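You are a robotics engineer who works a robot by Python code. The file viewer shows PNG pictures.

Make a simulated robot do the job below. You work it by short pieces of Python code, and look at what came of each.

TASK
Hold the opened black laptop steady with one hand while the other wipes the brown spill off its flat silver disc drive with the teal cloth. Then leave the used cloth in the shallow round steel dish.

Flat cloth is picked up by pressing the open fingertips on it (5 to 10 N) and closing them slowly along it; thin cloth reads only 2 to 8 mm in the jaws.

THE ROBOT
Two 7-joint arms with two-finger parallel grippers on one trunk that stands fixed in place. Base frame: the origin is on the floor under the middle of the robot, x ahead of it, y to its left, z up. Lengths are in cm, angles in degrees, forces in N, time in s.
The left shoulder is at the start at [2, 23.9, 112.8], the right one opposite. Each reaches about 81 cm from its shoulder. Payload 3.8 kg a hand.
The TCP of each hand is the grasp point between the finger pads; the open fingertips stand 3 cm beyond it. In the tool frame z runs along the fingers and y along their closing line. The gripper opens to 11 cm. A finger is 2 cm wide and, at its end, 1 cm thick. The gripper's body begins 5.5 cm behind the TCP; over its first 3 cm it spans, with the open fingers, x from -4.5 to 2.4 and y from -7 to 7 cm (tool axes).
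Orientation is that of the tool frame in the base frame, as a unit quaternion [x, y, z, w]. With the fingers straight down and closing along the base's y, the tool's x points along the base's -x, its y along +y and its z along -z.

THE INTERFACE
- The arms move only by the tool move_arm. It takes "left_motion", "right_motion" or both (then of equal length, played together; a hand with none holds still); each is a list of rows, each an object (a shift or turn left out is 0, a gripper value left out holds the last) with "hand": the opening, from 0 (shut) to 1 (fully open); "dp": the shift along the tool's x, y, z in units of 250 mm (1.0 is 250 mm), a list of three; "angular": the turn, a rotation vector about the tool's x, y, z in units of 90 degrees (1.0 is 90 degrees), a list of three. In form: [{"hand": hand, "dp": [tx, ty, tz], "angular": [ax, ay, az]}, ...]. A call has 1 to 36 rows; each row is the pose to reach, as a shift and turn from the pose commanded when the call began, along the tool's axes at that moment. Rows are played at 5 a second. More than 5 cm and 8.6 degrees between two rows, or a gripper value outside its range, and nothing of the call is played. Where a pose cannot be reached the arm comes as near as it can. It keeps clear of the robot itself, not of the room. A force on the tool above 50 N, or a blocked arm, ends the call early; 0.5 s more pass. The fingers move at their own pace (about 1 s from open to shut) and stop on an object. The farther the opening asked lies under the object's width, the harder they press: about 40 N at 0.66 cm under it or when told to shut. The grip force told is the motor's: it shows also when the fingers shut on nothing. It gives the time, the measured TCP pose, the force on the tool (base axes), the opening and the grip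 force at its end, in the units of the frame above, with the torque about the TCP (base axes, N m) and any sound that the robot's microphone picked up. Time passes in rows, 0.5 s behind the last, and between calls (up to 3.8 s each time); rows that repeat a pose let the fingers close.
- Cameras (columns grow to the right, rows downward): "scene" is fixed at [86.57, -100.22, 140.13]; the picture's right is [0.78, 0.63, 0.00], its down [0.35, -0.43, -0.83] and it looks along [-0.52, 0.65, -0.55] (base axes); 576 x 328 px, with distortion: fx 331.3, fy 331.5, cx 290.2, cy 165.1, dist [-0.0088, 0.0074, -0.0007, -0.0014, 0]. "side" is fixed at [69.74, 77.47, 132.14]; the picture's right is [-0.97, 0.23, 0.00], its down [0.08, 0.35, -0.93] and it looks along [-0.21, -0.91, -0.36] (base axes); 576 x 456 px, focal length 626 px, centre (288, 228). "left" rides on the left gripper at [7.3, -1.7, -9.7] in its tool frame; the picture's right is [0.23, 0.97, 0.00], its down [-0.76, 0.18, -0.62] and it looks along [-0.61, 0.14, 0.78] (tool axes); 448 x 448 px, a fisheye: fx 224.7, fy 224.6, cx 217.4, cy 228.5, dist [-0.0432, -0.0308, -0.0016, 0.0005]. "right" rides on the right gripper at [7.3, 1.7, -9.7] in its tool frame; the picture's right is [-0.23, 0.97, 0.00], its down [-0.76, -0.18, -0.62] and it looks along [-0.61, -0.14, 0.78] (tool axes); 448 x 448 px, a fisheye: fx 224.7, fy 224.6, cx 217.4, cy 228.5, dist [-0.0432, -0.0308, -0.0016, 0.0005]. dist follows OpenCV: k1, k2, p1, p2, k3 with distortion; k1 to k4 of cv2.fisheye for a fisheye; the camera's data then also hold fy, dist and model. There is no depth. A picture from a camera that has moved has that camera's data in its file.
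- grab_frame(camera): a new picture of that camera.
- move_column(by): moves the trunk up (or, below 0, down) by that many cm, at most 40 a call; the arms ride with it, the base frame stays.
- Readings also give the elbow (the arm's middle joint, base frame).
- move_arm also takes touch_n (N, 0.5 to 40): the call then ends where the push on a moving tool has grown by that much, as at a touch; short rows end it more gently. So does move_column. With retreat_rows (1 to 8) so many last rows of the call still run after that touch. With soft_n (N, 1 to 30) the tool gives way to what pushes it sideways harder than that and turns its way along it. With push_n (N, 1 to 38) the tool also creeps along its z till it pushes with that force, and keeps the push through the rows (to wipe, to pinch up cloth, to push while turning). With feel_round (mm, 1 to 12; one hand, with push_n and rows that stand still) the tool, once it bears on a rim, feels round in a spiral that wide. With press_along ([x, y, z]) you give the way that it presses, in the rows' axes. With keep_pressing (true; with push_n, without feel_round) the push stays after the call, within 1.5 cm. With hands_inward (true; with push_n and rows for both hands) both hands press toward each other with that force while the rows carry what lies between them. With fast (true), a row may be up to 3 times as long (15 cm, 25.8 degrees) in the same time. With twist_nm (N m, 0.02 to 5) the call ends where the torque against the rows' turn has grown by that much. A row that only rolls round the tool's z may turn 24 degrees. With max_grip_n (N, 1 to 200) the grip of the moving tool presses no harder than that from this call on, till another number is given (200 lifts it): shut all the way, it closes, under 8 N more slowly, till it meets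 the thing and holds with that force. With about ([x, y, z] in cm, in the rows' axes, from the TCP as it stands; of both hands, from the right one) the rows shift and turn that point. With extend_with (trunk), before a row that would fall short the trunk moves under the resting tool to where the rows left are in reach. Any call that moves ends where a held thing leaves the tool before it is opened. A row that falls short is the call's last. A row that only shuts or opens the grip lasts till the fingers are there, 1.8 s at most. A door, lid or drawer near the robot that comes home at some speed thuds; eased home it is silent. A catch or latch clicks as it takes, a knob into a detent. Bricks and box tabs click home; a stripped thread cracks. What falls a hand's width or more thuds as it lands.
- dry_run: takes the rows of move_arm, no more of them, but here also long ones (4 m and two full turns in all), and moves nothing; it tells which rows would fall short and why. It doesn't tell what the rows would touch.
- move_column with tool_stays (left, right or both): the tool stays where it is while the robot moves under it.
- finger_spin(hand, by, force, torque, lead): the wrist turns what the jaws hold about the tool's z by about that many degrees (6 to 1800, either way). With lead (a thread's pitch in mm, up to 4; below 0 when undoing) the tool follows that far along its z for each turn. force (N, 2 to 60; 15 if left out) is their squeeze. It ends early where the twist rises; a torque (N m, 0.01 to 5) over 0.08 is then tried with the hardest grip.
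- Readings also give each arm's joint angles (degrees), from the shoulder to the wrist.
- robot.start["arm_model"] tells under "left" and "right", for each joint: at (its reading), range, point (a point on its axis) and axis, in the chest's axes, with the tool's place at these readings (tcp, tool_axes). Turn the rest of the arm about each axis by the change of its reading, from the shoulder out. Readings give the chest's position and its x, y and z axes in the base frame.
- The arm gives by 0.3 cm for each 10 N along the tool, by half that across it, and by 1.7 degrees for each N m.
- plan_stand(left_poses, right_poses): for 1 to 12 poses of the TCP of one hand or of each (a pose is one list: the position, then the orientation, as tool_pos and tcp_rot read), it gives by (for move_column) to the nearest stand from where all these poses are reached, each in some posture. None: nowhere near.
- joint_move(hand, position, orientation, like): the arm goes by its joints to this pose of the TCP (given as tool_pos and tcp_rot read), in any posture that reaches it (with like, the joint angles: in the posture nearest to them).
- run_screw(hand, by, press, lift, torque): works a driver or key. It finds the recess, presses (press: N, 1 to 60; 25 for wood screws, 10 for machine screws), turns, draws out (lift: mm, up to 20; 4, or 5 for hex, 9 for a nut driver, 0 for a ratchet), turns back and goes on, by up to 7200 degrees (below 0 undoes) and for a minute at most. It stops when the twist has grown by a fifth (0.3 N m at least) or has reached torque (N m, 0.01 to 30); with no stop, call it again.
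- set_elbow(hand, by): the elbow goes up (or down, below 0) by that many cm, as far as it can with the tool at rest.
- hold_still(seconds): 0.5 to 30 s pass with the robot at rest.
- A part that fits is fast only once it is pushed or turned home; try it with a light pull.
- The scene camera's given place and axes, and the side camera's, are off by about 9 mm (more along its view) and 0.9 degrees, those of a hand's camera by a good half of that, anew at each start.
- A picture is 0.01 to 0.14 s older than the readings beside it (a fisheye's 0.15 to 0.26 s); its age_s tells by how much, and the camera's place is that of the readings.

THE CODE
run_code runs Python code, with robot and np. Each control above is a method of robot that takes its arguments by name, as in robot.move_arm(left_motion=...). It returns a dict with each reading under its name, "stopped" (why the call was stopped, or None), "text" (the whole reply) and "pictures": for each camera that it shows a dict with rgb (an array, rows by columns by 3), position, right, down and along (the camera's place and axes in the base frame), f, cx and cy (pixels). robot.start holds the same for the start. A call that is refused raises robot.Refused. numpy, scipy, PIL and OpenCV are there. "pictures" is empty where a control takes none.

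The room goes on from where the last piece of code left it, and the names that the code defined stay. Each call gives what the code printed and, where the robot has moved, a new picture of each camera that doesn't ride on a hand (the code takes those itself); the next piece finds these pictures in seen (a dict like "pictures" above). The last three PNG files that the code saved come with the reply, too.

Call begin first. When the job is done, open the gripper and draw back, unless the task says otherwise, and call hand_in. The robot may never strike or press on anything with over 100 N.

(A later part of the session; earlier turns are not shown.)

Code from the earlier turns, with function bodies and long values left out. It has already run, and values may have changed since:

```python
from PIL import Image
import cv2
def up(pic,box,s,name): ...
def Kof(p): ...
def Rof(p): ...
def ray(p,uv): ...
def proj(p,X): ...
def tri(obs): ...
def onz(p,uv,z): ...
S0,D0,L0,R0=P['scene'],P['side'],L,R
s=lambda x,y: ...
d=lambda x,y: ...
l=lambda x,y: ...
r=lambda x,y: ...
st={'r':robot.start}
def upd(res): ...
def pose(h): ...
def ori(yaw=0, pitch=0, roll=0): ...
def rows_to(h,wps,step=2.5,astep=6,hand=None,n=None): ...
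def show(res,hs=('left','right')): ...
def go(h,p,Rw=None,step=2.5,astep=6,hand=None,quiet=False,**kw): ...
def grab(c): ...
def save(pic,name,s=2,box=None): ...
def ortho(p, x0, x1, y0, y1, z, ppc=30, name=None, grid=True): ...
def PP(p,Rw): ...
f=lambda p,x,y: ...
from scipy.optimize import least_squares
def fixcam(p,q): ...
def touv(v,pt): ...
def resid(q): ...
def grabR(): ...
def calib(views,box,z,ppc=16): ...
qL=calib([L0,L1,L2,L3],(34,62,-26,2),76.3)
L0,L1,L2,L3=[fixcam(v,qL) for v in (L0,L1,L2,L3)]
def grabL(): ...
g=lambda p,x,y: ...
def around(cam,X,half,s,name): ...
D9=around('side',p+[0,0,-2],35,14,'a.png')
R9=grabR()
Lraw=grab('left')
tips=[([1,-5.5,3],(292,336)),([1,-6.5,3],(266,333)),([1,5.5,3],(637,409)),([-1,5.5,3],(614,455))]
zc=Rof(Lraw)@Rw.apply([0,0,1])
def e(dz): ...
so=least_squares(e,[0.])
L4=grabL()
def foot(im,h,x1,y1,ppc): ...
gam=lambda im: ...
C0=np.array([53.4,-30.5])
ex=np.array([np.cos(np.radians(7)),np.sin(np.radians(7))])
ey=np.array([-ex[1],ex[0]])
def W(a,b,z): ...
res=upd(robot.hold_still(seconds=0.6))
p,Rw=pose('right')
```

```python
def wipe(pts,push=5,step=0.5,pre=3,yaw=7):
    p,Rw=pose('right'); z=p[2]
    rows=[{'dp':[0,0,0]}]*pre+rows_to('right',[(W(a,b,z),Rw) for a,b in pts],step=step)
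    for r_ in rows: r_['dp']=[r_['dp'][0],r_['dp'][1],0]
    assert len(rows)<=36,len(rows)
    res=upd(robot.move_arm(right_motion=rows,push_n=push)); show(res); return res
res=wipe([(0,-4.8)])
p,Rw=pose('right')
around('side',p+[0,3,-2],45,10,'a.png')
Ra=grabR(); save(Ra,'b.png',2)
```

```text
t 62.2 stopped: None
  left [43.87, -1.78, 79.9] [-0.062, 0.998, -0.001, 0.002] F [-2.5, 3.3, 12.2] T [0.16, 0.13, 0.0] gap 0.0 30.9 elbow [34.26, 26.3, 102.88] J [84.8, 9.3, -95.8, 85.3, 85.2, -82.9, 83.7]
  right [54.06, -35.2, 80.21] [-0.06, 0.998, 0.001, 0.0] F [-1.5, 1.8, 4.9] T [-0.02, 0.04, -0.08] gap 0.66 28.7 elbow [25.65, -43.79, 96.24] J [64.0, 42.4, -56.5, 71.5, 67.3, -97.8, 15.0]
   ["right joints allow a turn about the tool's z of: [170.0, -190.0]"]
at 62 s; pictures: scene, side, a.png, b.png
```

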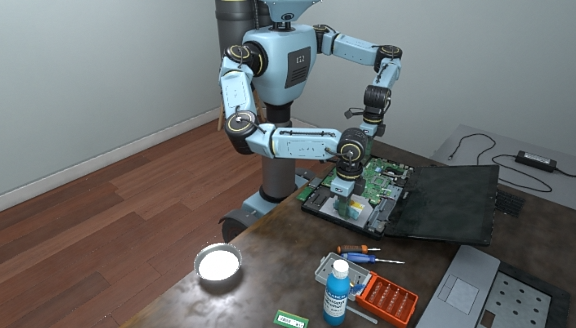

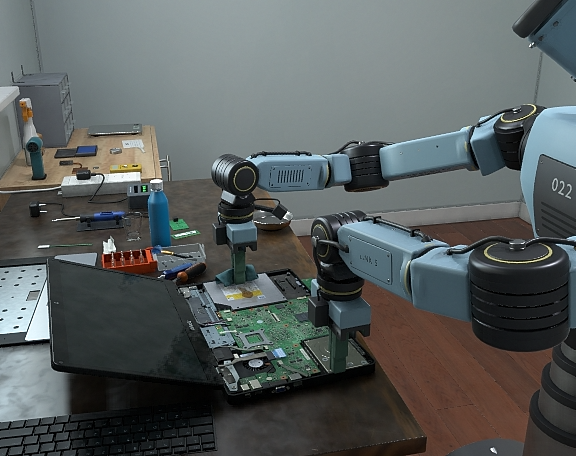

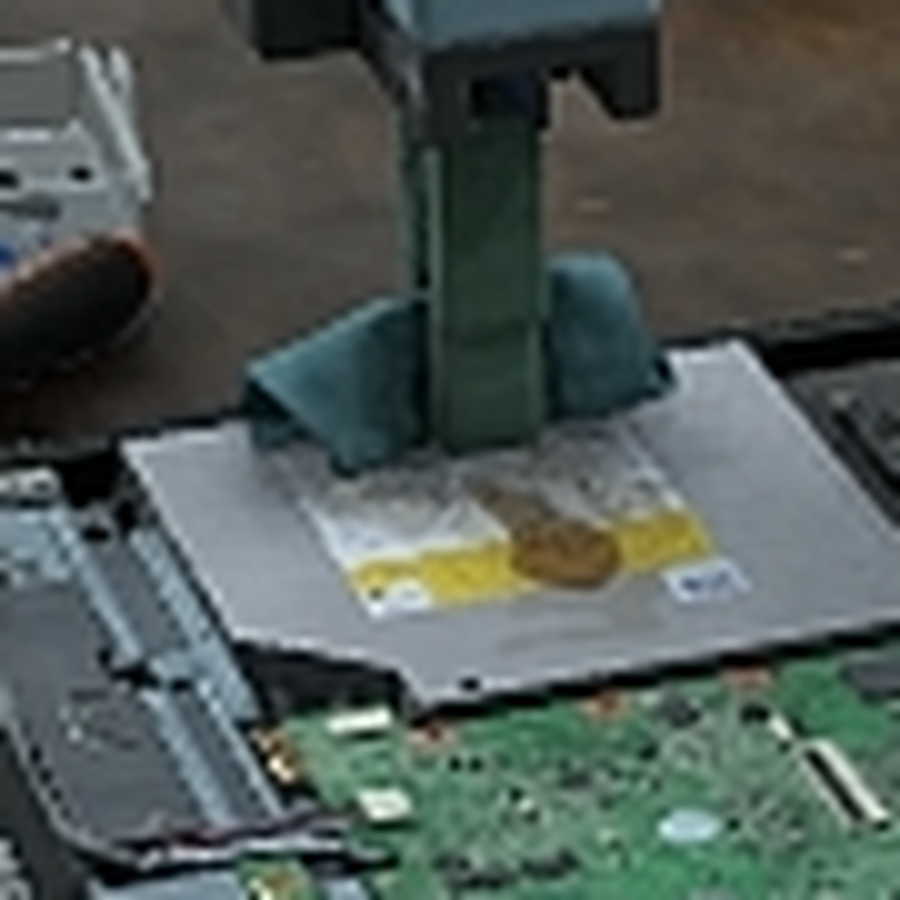

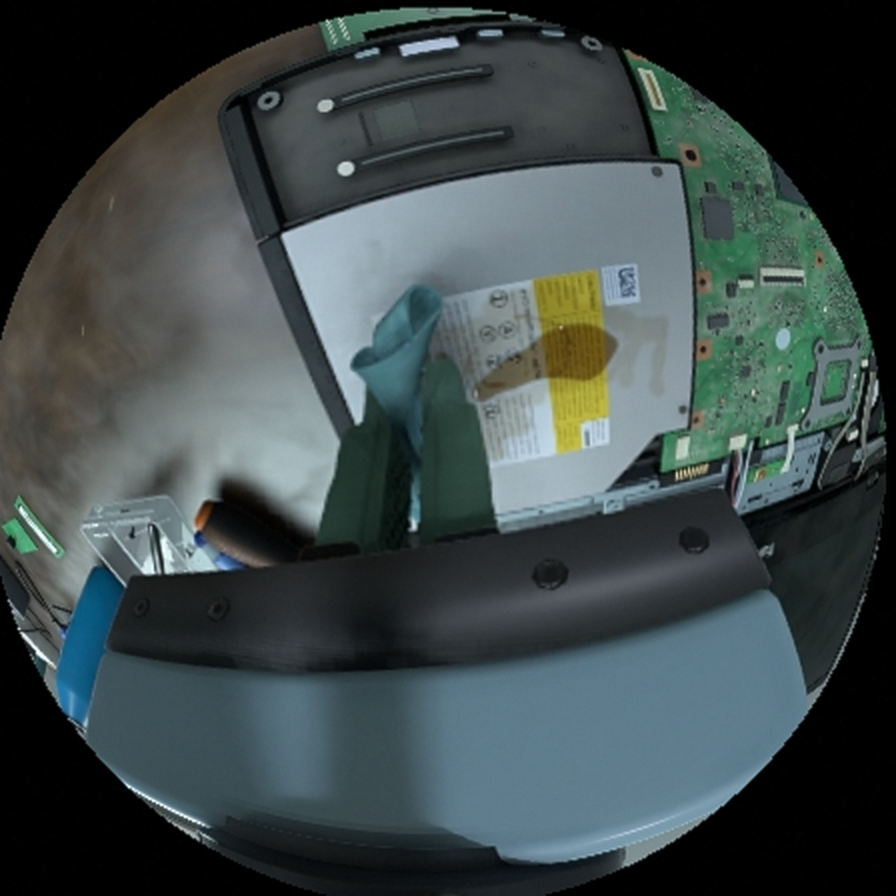

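```python
res=wipe([(0,5.0),(-1,5.0),(-1,-5)],push=6,step=0.65,pre=1)
res=wipe([(1,-5),(1,5.0),(0,5),(0,-5)],push=6,step=0.7,pre=1)
Rb=grabR(); save(Rb,'b.png',2)
ortho(Rb,44,62,-40,-22,76.7,45,'a.png')
p,Rw=pose('right')
around('side',p+[0,3,-2],45,10,'c.png')
```

```text
t 69.5 stopped: None
  left [43.87, -1.79, 79.9] [-0.063, 0.998, -0.001, 0.002] F [-1.8, 2.6, 11.9] T [0.17, 0.11, 0.01] gap 0.0 30.8 elbow [34.26, 26.3, 102.88] J [84.7, 9.3, -95.8, 85.3, 85.2, -82.9, 83.7]
  right [53.07, -35.46, 80.25] [-0.06, 0.998, 0.001, 0.0] F [-0.8, 2.4, 6.7] T [0.01, 0.06, -0.12] gap 0.66 29.0 elbow [24.7, -44.43, 95.72] J [62.0, 43.9, -54.3, 74.6, 66.8, -98.7, 15.7]
   ["right joints allow a turn about the tool's z of: [170.0, -190.0]"]
t 77.1 stopped: None
  left [43.88, -1.79, 79.9] [-0.063, 0.998, -0.001, 0.002] F [-1.9, 2.3, 12.9] T [0.1, 0.1, -0.04] gap 0.0 31.3 elbow [34.26, 26.3, 102.88] J [84.7, 9.3, -95.8, 85.3, 85.2, -82.9, 83.7]
  right [53.99, -35.48, 80.33] [-0.06, 0.998, 0.0, 0.0] F [-1.3, 1.0, 4.7] T [0.03, -0.01, -0.09] gap 0.66 28.7 elbow [25.55, -43.38, 95.36] J [62.2, 41.8, -52.8, 71.3, 64.9, -99.3, 13.8]
   ["right joints allow a turn about the tool's z of: [170.0, -190.0]"]
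at 77 s; pictures: scene, side, b.png, a.png, c.png
```

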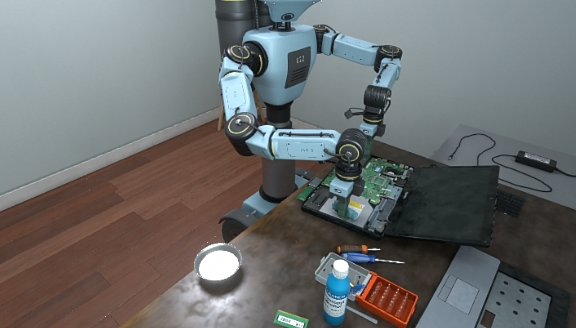

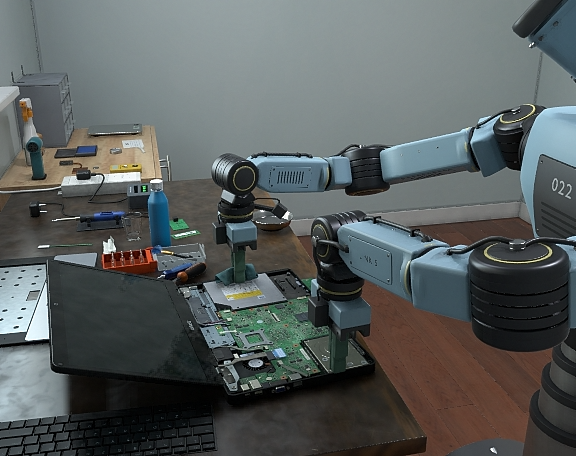

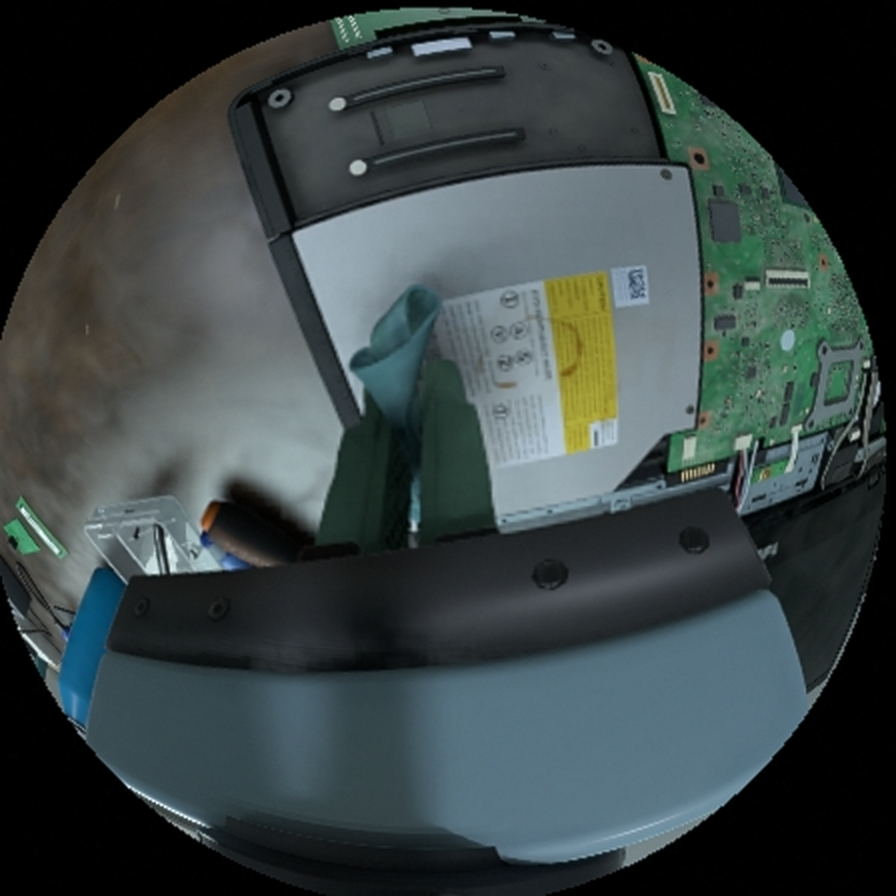

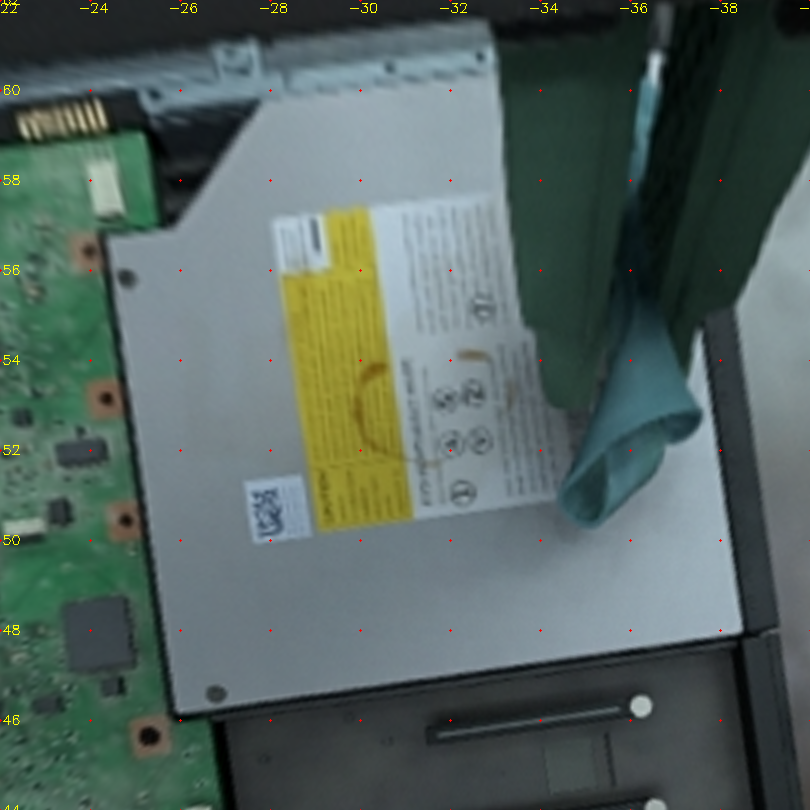

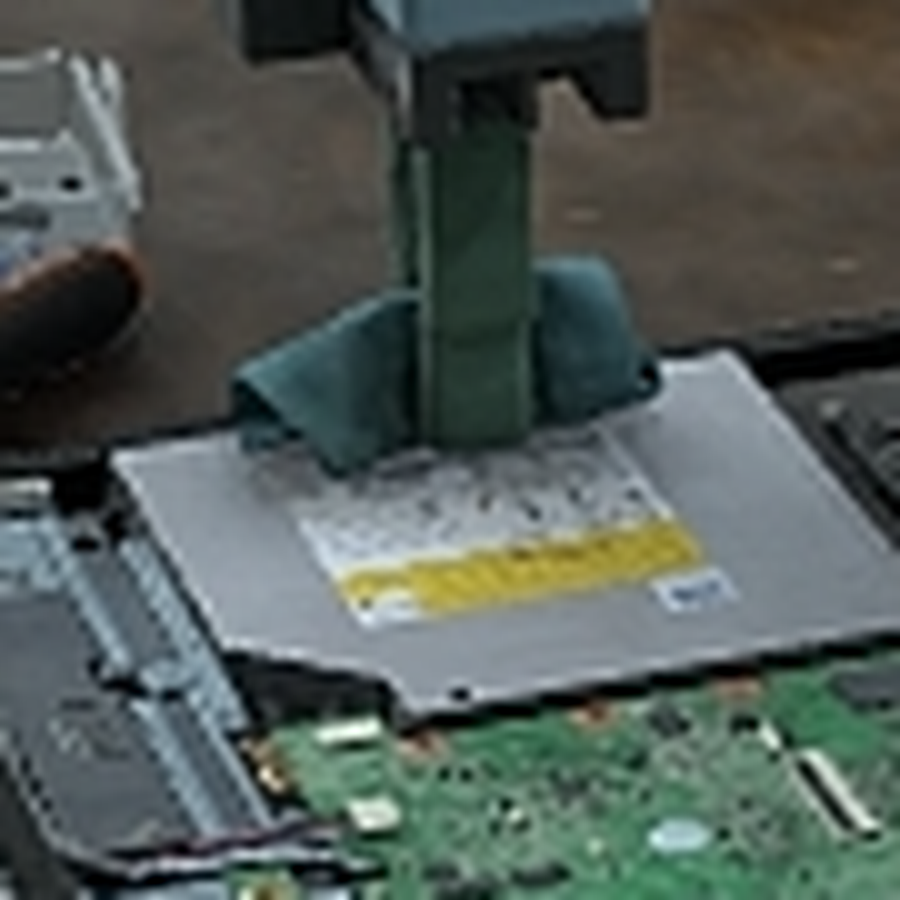

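```python
res=wipe([(0.3,3),(0.3,-4),(-0.8,-4),(-0.8,3)],push=7,step=0.7,pre=1)
res=wipe([(-1.3,3),(-1.3,-4),(-0.3,-4),(-0.3,3),(0,-5)],push=7,step=0.8,pre=1)
Rb=grabR(); save(Rb,'b.png',2)
ortho(Rb,44,62,-40,-22,76.7,45,'a.png')
```

```text
t 84.7 stopped: None
  left [43.88, -1.8, 79.9] [-0.063, 0.998, -0.001, 0.002] F [-2.4, 2.6, 12.5] T [0.14, 0.13, -0.01] gap 0.0 30.9 elbow [34.26, 26.3, 102.88] J [84.7, 9.3, -95.8, 85.2, 85.2, -82.9, 83.7]
  right [52.13, -28.01, 80.27] [-0.059, 0.998, -0.002, 0.001] F [0.4, -3.2, 7.4] T [-0.16, -0.02, -0.09] gap 0.66 28.9 elbow [25.98, -41.54, 93.97] J [59.5, 37.3, -52.1, 81.3, 62.8, -102.9, 26.1]
   ["right joints allow a turn about the tool's z of: [150.0, -200.0]"]
t 91.7 stopped: None
  left [43.88, -1.8, 79.9] [-0.063, 0.998, -0.001, 0.002] F [-2.5, 1.9, 11.0] T [0.13, 0.12, 0.0] gap 0.0 31.4 elbow [34.26, 26.3, 102.88] J [84.7, 9.3, -95.7, 85.2, 85.1, -82.9, 83.7]
  right [54.15, -35.18, 80.21] [-0.06, 0.998, 0.003, 0.001] F [-1.0, 1.1, 7.1] T [0.0, 0.03, -0.09] gap 0.66 28.9 elbow [25.62, -42.84, 94.95] J [60.8, 40.3, -49.7, 71.2, 62.5, -100.8, 13.5]
   ["right joints allow a turn about the tool's z of: [170.0, -190.0]"]
at 92 s; pictures: scene, side, b.png, a.png
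```

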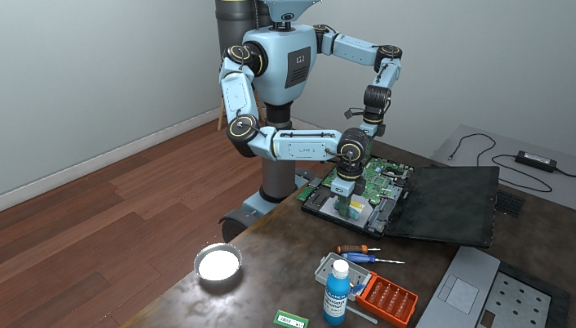

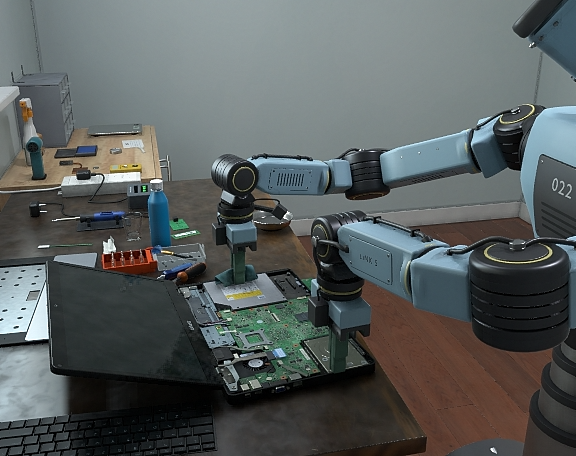

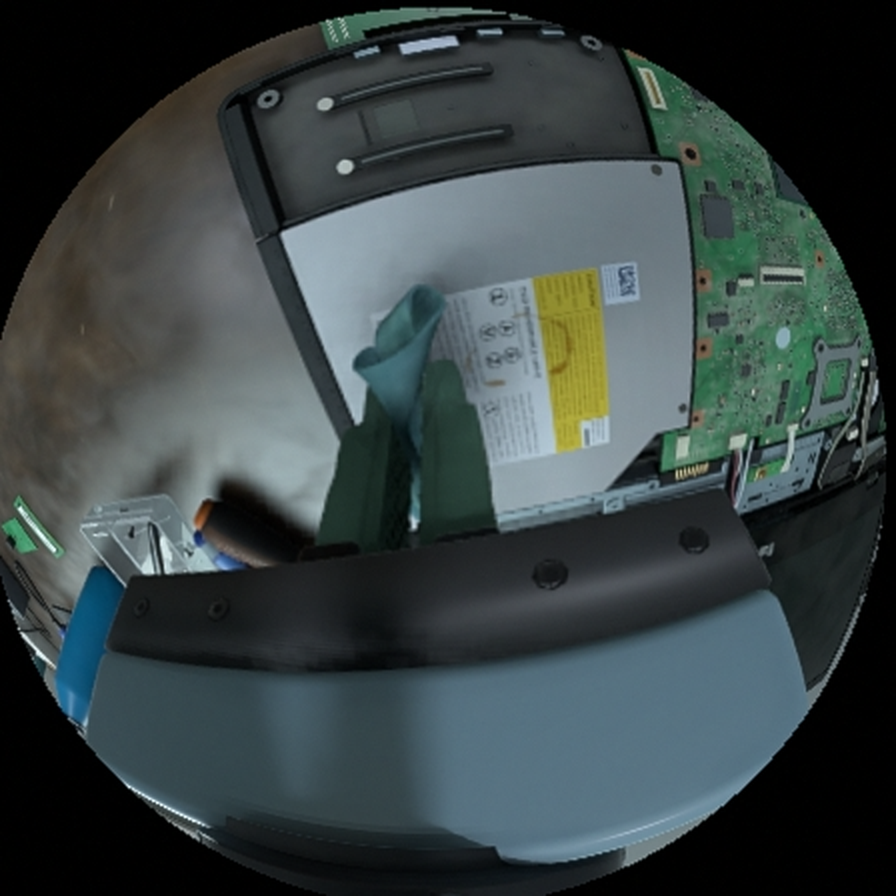

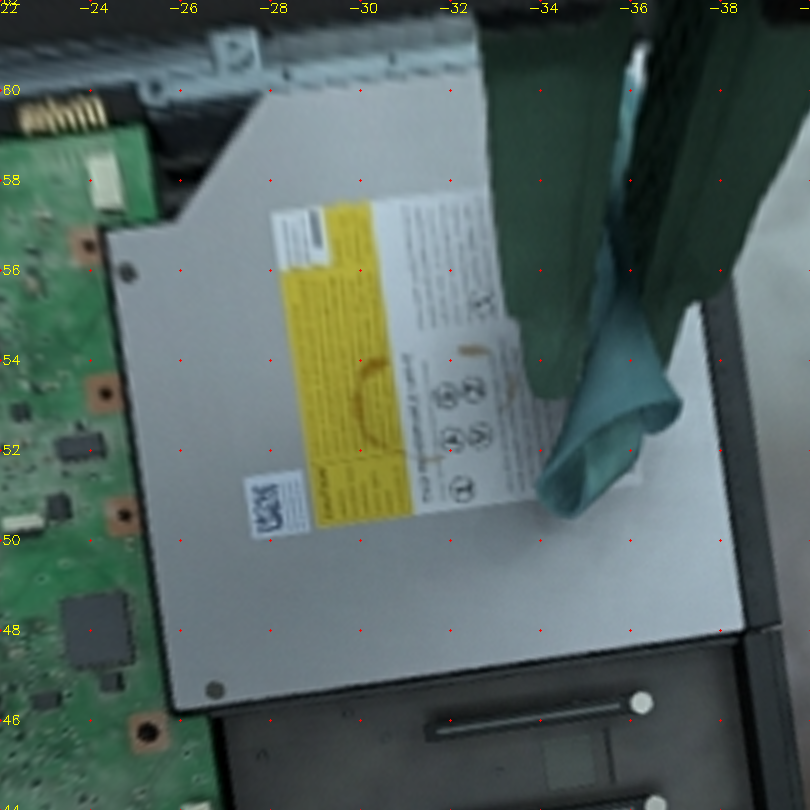

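```python
Dn=grab('side'); Sn=grab('scene')
ims=[gam(np.array(Image.fromarray(x['rgb']).crop((30,240,240,410)).resize((840,680),Image.LANCZOS))) for x in (D0,Dn)]
Image.fromarray(np.hstack(ims)).save('a.png')
ims=[gam(np.array(Image.fromarray(x['rgb']).crop((370,150,530,260)).resize((800,550),Image.LANCZOS))) for x in (S0,Sn)]
Image.fromarray(np.hstack(ims)).save('b.png')
Image.fromarray(np.hstack([ortho(v,49.5,57,-35,-27,76.7,70,grid=False) for v in (R9,Ra,Rb)])).save('c.png')
```

```text
at 92 s; pictures: a.png, b.png, c.png
```

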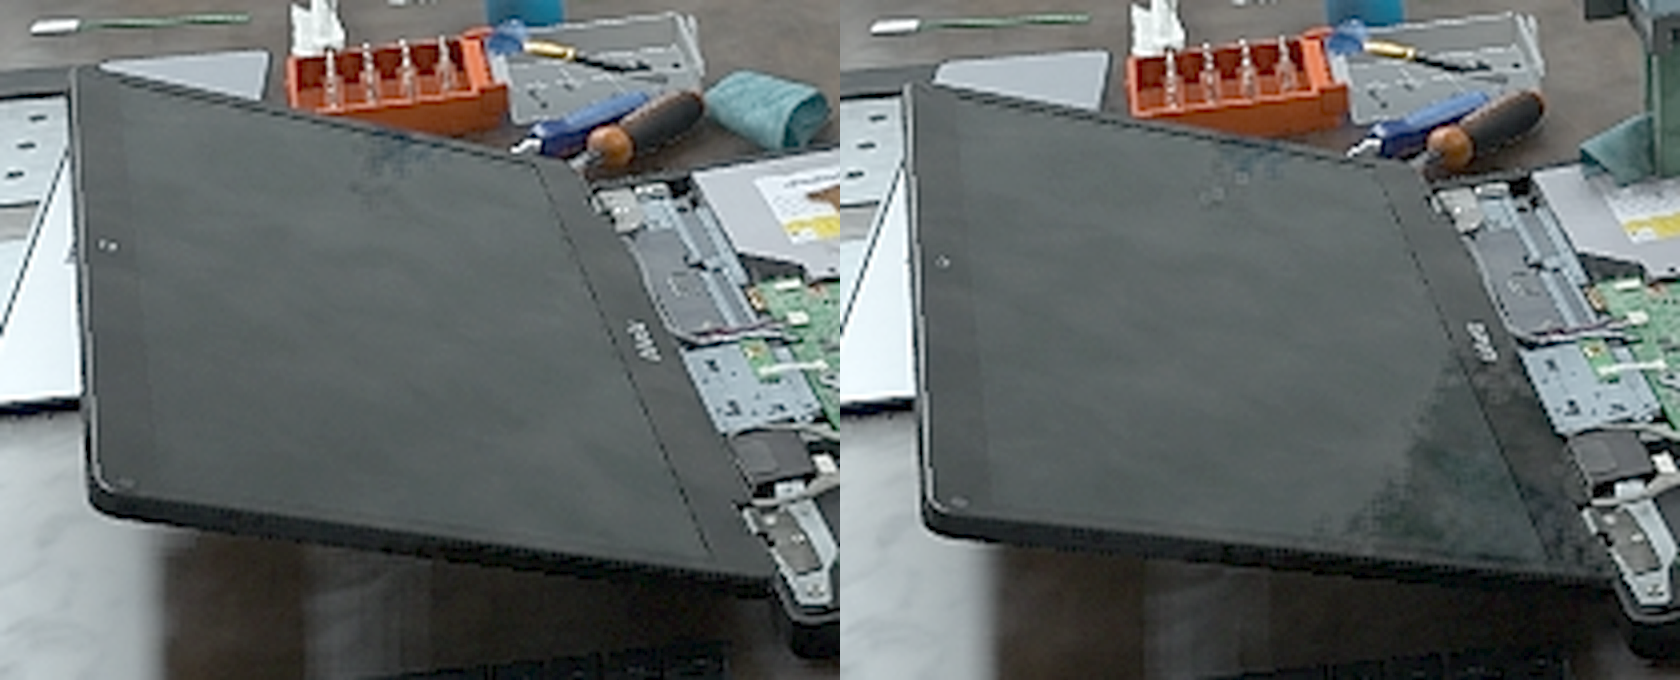

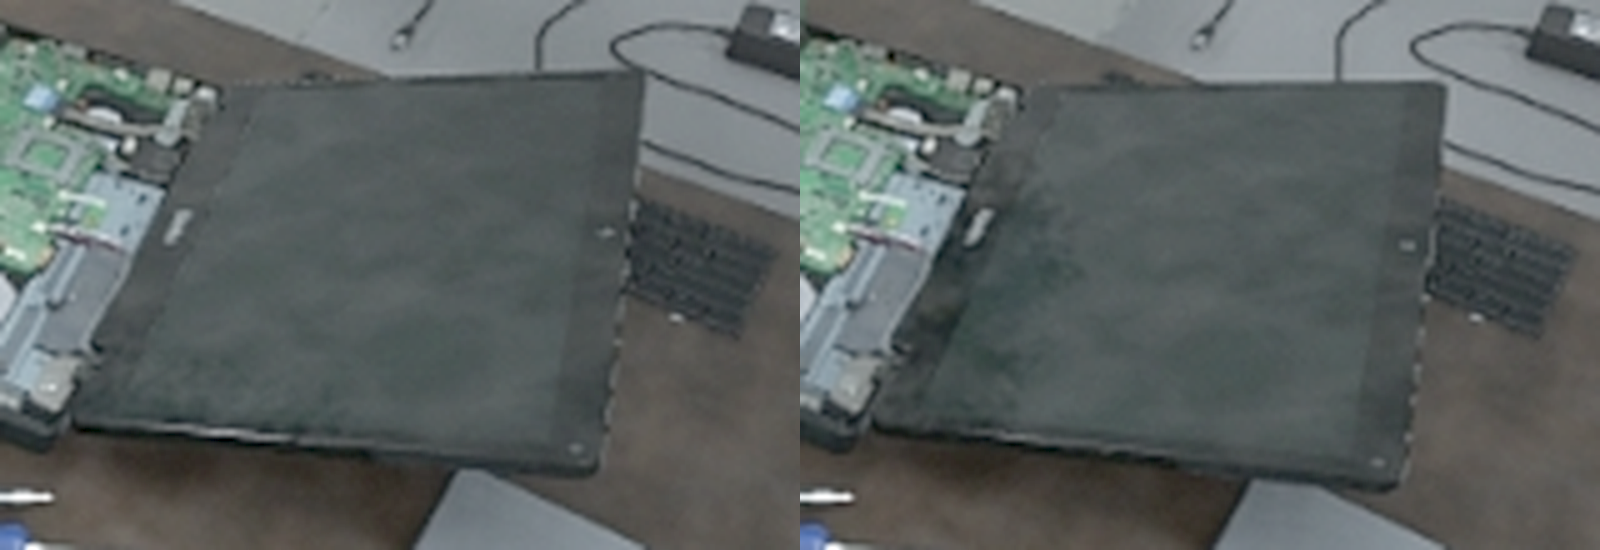

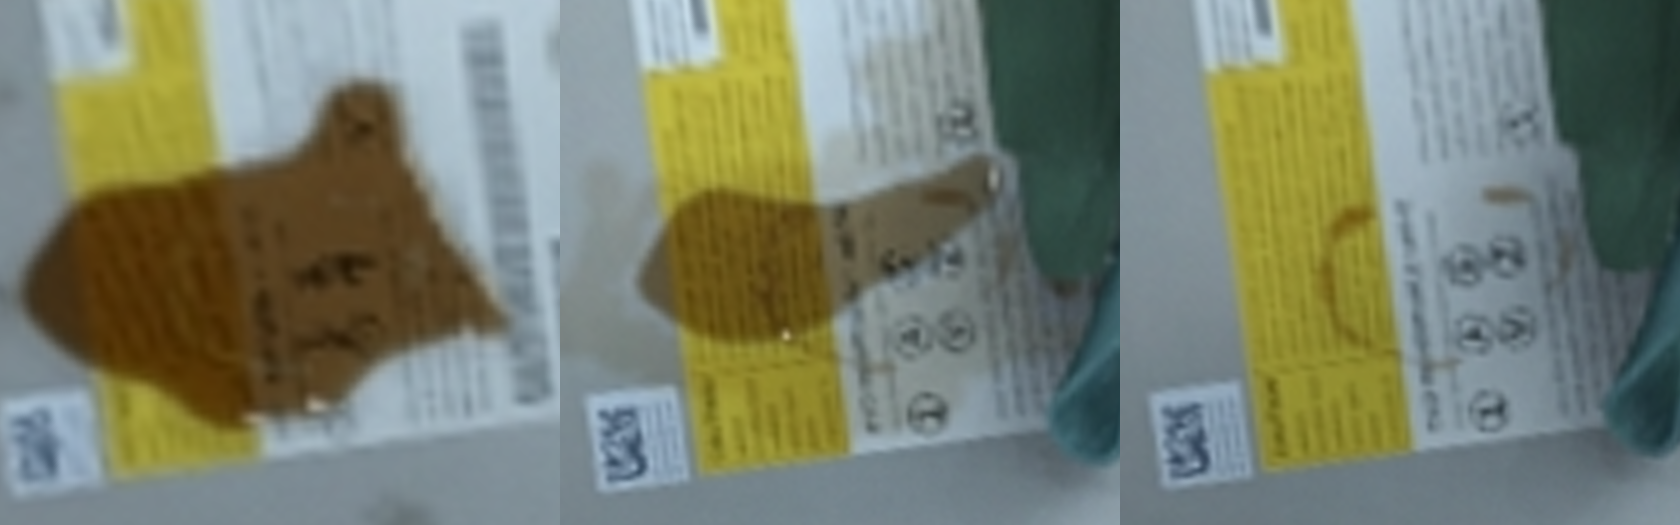

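```python
def lidshift(D):
    a=cv2.cvtColor(D0['rgb'],cv2.COLOR_RGB2GRAY).astype(np.float32); b=cv2.cvtColor(D['rgb'],cv2.COLOR_RGB2GRAY).astype(np.float32)
    # row of the lid's lower edge against the table, near its free end
    out=[]
    for im in (a,b):
        pr=im[360:385,56:66].mean(1); gd=np.diff(pr); i=gd.argmax(); w=np.clip(gd[i-2:i+3],0,None)
        out.append(360+(w*np.arange(i-2,i+3)).sum()/w.sum())
    return round(float(out[1]-out[0]),2)
print('lid px',lidshift(D9),lidshift(Dn))
Rb0=Rb
res=wipe([(-0.3,2),(-0.3,-3),(0.4,-3),(0.4,2),(-0.9,2),(-0.9,-3),(0,-5)],push=13,step=0.9,pre=2)
Rb=grabR(); print('lid px',lidshift(grab('side')))
Image.fromarray(np.hstack([ortho(v,49.5,57,-35,-27,76.7,90,grid=False) for v in (Rb0,Rb)])).save('c.png')
```

```text
lid px -0.01 5.13
t 99.0 stopped: None
  left [43.88, -1.8, 79.9] [-0.062, 0.998, -0.003, 0.003] F [-1.4, 1.4, 11.5] T [0.06, 0.07, -0.01] gap 0.0 31.1 elbow [34.26, 26.3, 102.88] J [84.7, 9.3, -95.7, 85.2, 85.1, -82.8, 83.7]
  right [54.07, -35.18, 80.26] [-0.06, 0.998, 0.003, 0.001] F [-2.7, 4.0, 13.8] T [0.04, 0.16, -0.14] gap 0.66 28.3 elbow [25.43, -42.98, 94.51] J [59.7, 40.2, -47.8, 71.5, 61.4, -101.5, 13.0]
   ["right joints allow a turn about the tool's z of: [170.0, -190.0]"]
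lid px 5.53
at 99 s; pictures: scene, side, c.png
```

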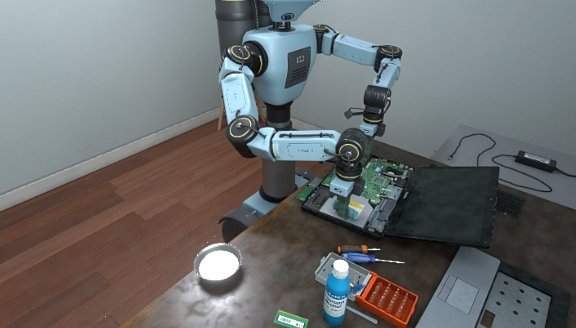

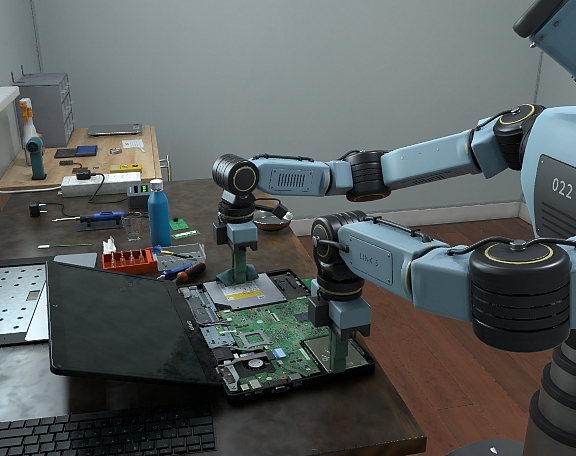

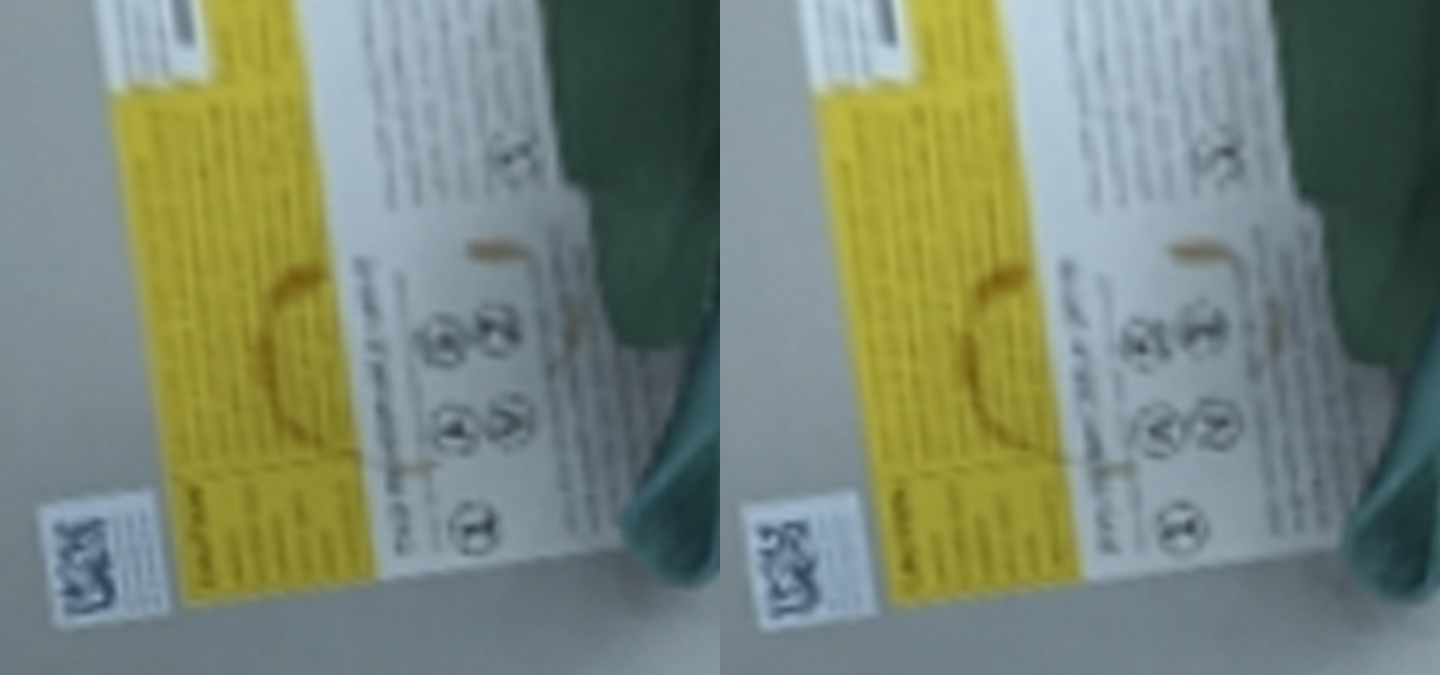

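```python
p,Rw=pose('right')
go('right',p+[0,0,3],ori(7),step=0.6)
go('right',[58,-31.5,84],ori(7),step=1.2)
res=upd(robot.hold_still(seconds=0.6)); show(res)
Rc=grabR(); save(Rc,'a.png',2)
go('right',[55,-41,84],ori(7),step=1.2)
res=upd(robot.hold_still(seconds=0.6))
Rd=grabR()
Image.fromarray(np.hstack([ortho(v,44,63,-41,-21,76.7,45,grid=False) for v in (Rc,Rd)])).save('b.png')
Dn=grab('side'); save(Dn,'c.png',9,(190,255,310,325)); print(lidshift(Dn))
```

```text
t 100.4 stopped: None
  right [54.16, -35.39, 82.54] [-0.06, 0.998, 0.0, 0.0] F [0.1, 0.3, -0.3] T [-0.02, 0.0, -0.05] gap 0.66 29.2 elbow [26.05, -43.0, 95.4] J [61.8, 40.3, -47.2, 72.2, 61.9, -104.4, 13.3]
   ["right joints allow a turn about the tool's z of: [160.0, -190.0]"]
t 101.9 stopped: None
  right [57.8, -31.64, 83.96] [-0.063, 0.998, 0.0, -0.001] F [-0.3, 0.8, 0.1] T [0.02, -0.03, -0.09] gap 0.66 29.2 elbow [29.52, -38.76, 96.92] J [68.2, 31.2, -49.4, 60.8, 58.9, -104.3, 11.7]
   ["right joints allow a turn about the tool's z of: [170.0, -180.0]"]
t 102.5 stopped: None
  left [43.88, -1.73, 79.96] [-0.062, 0.998, -0.001, 0.001] F [-1.7, 1.7, 10.8] T [0.13, 0.09, 0.02] gap 0.0 30.9 elbow [34.26, 26.3, 102.88] J [84.7, 9.4, -95.7, 85.4, 85.1, -82.9, 83.7]
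  right [57.82, -31.62, 83.99] [-0.063, 0.998, 0.0, -0.001] F [0.0, -0.8, -0.8] T [-0.02, -0.01, -0.1] gap 0.66 29.1 elbow [29.52, -38.76, 96.92] J [68.2, 31.2, -49.4, 60.8, 58.9, -104.3, 11.7]
t 104.7 stopped: None
  right [55.11, -40.97, 83.95] [-0.063, 0.998, 0.0, -0.001] F [-0.5, 0.3, -0.7] T [0.05, 0.0, -0.09] gap 0.66 28.9 elbow [26.26, -43.43, 97.23] J [65.2, 41.9, -46.1, 63.1, 61.0, -103.9, 3.2]
   ["right joints allow a turn about the tool's z of: [180.0, -180.0]"]
5.53
at 105 s; pictures: scene, side, a.png, b.png, c.png
```

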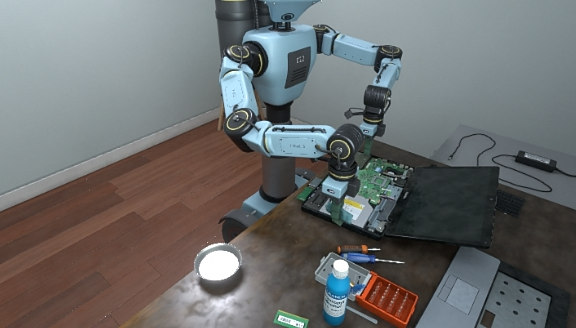

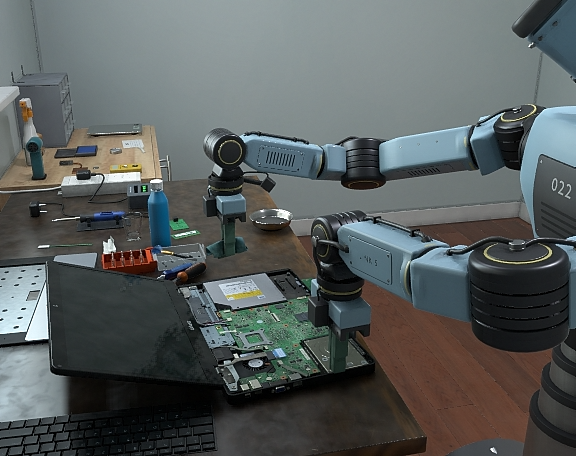

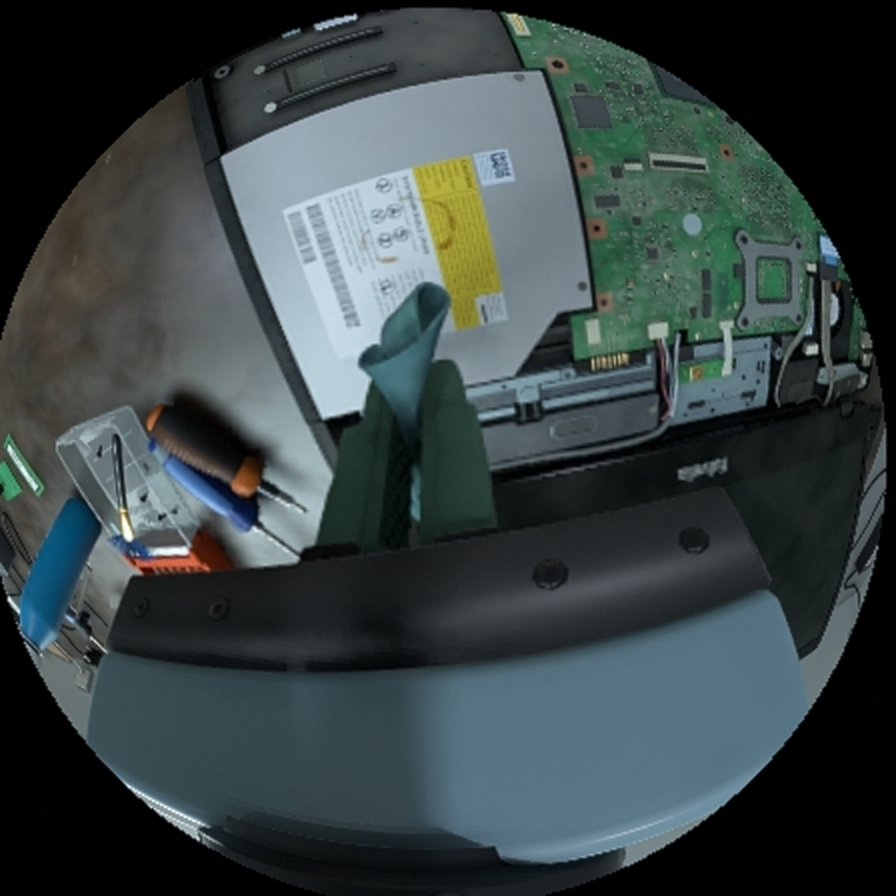

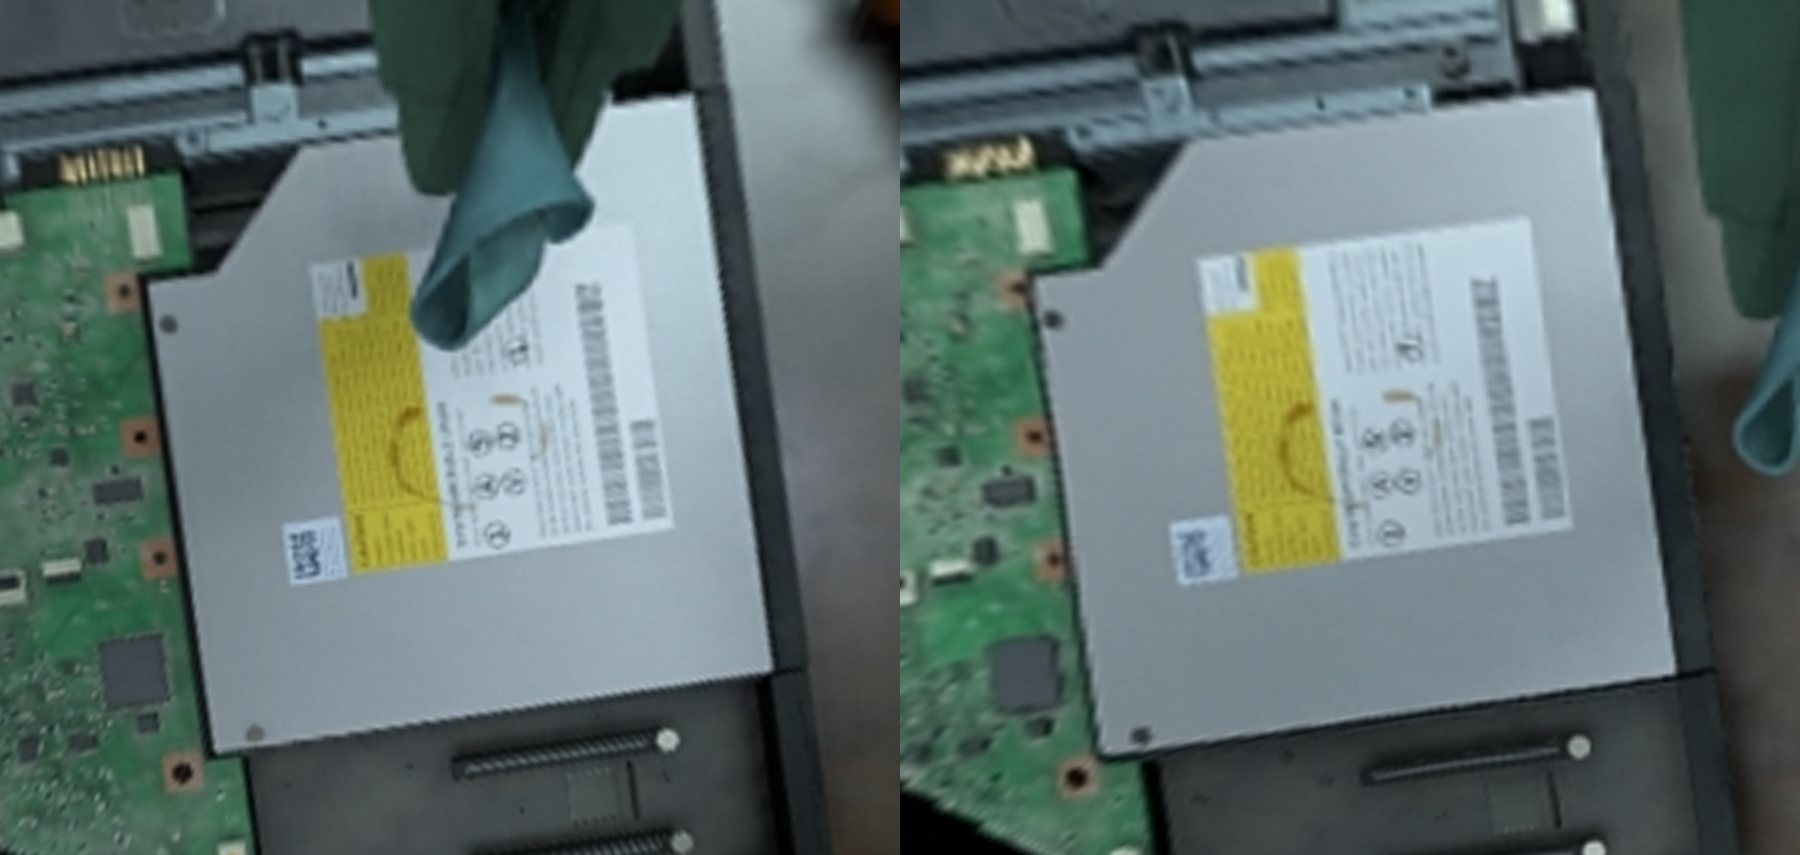

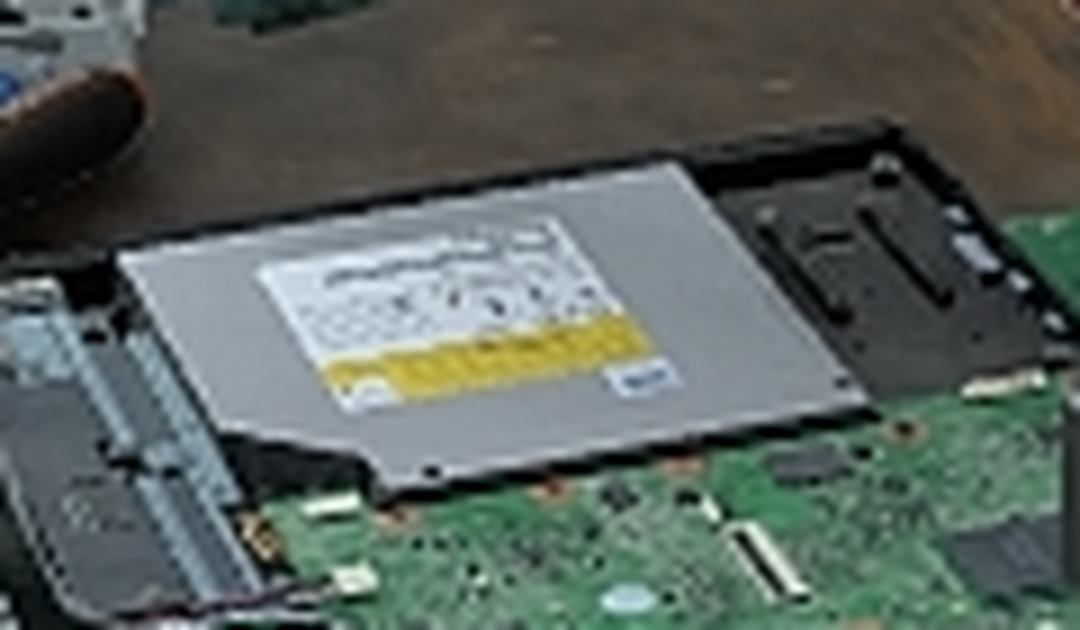

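```python
def mark(v,x0,x1,y0,y1):
    im=ortho(v,x0,x1,y0,y1,76.7,40,grid=False).astype(float)
    q=np.log(im[...,0]+1)-np.log(im[...,2]+1); q=cv2.GaussianBlur(q,(0,0),1.5)
    return round(float(np.clip(q-np.median(q)-0.02,0,None).sum()/1600*100),2)
def markY(v):
    im=ortho(v,52.2,54.4,-30.5,-29.2,76.7,40,grid=False).astype(float)
    q=np.log(im[...,0]+1)-np.log(im[...,1]+1); q=cv2.GaussianBlur(q,(0,0),1.5)
    return round(float(np.clip(q-np.percentile(q,30)-0.01,0,None).sum()/1600*100),2)
for n,v in (('1 stroke',Ra),('10',Rb0),('14',Rb),('lifted',Rc),('lifted2',Rd)):
    print(n,mark(v,53.7,54.7,-33.2,-31.8),mark(v,51.3,52.2,-32.1,-31.2),mark(v,52.5,53.9,-33.7,-32.9),markY(v))
im=ortho(Rd,45,62,-39,-23,76.7,50,grid=False).astype(float)
q=cv2.GaussianBlur(np.log(im[...,0]+1)-np.log(im[...,2]+1),(0,0),3)
Image.fromarray(np.uint8(np.clip((q+0.2)/0.3,0,1)*255)).save('a.png')
```

```text
1 stroke 5.19 0.51 1.23 2.48
10 2.74 0.55 1.06 3.94
14 3.23 0.45 0.83 4.14
lifted 2.42 0.24 0.63 3.4
lifted2 2.46 0.13 0.47 3.64
at 105 s; pictures: a.png
```

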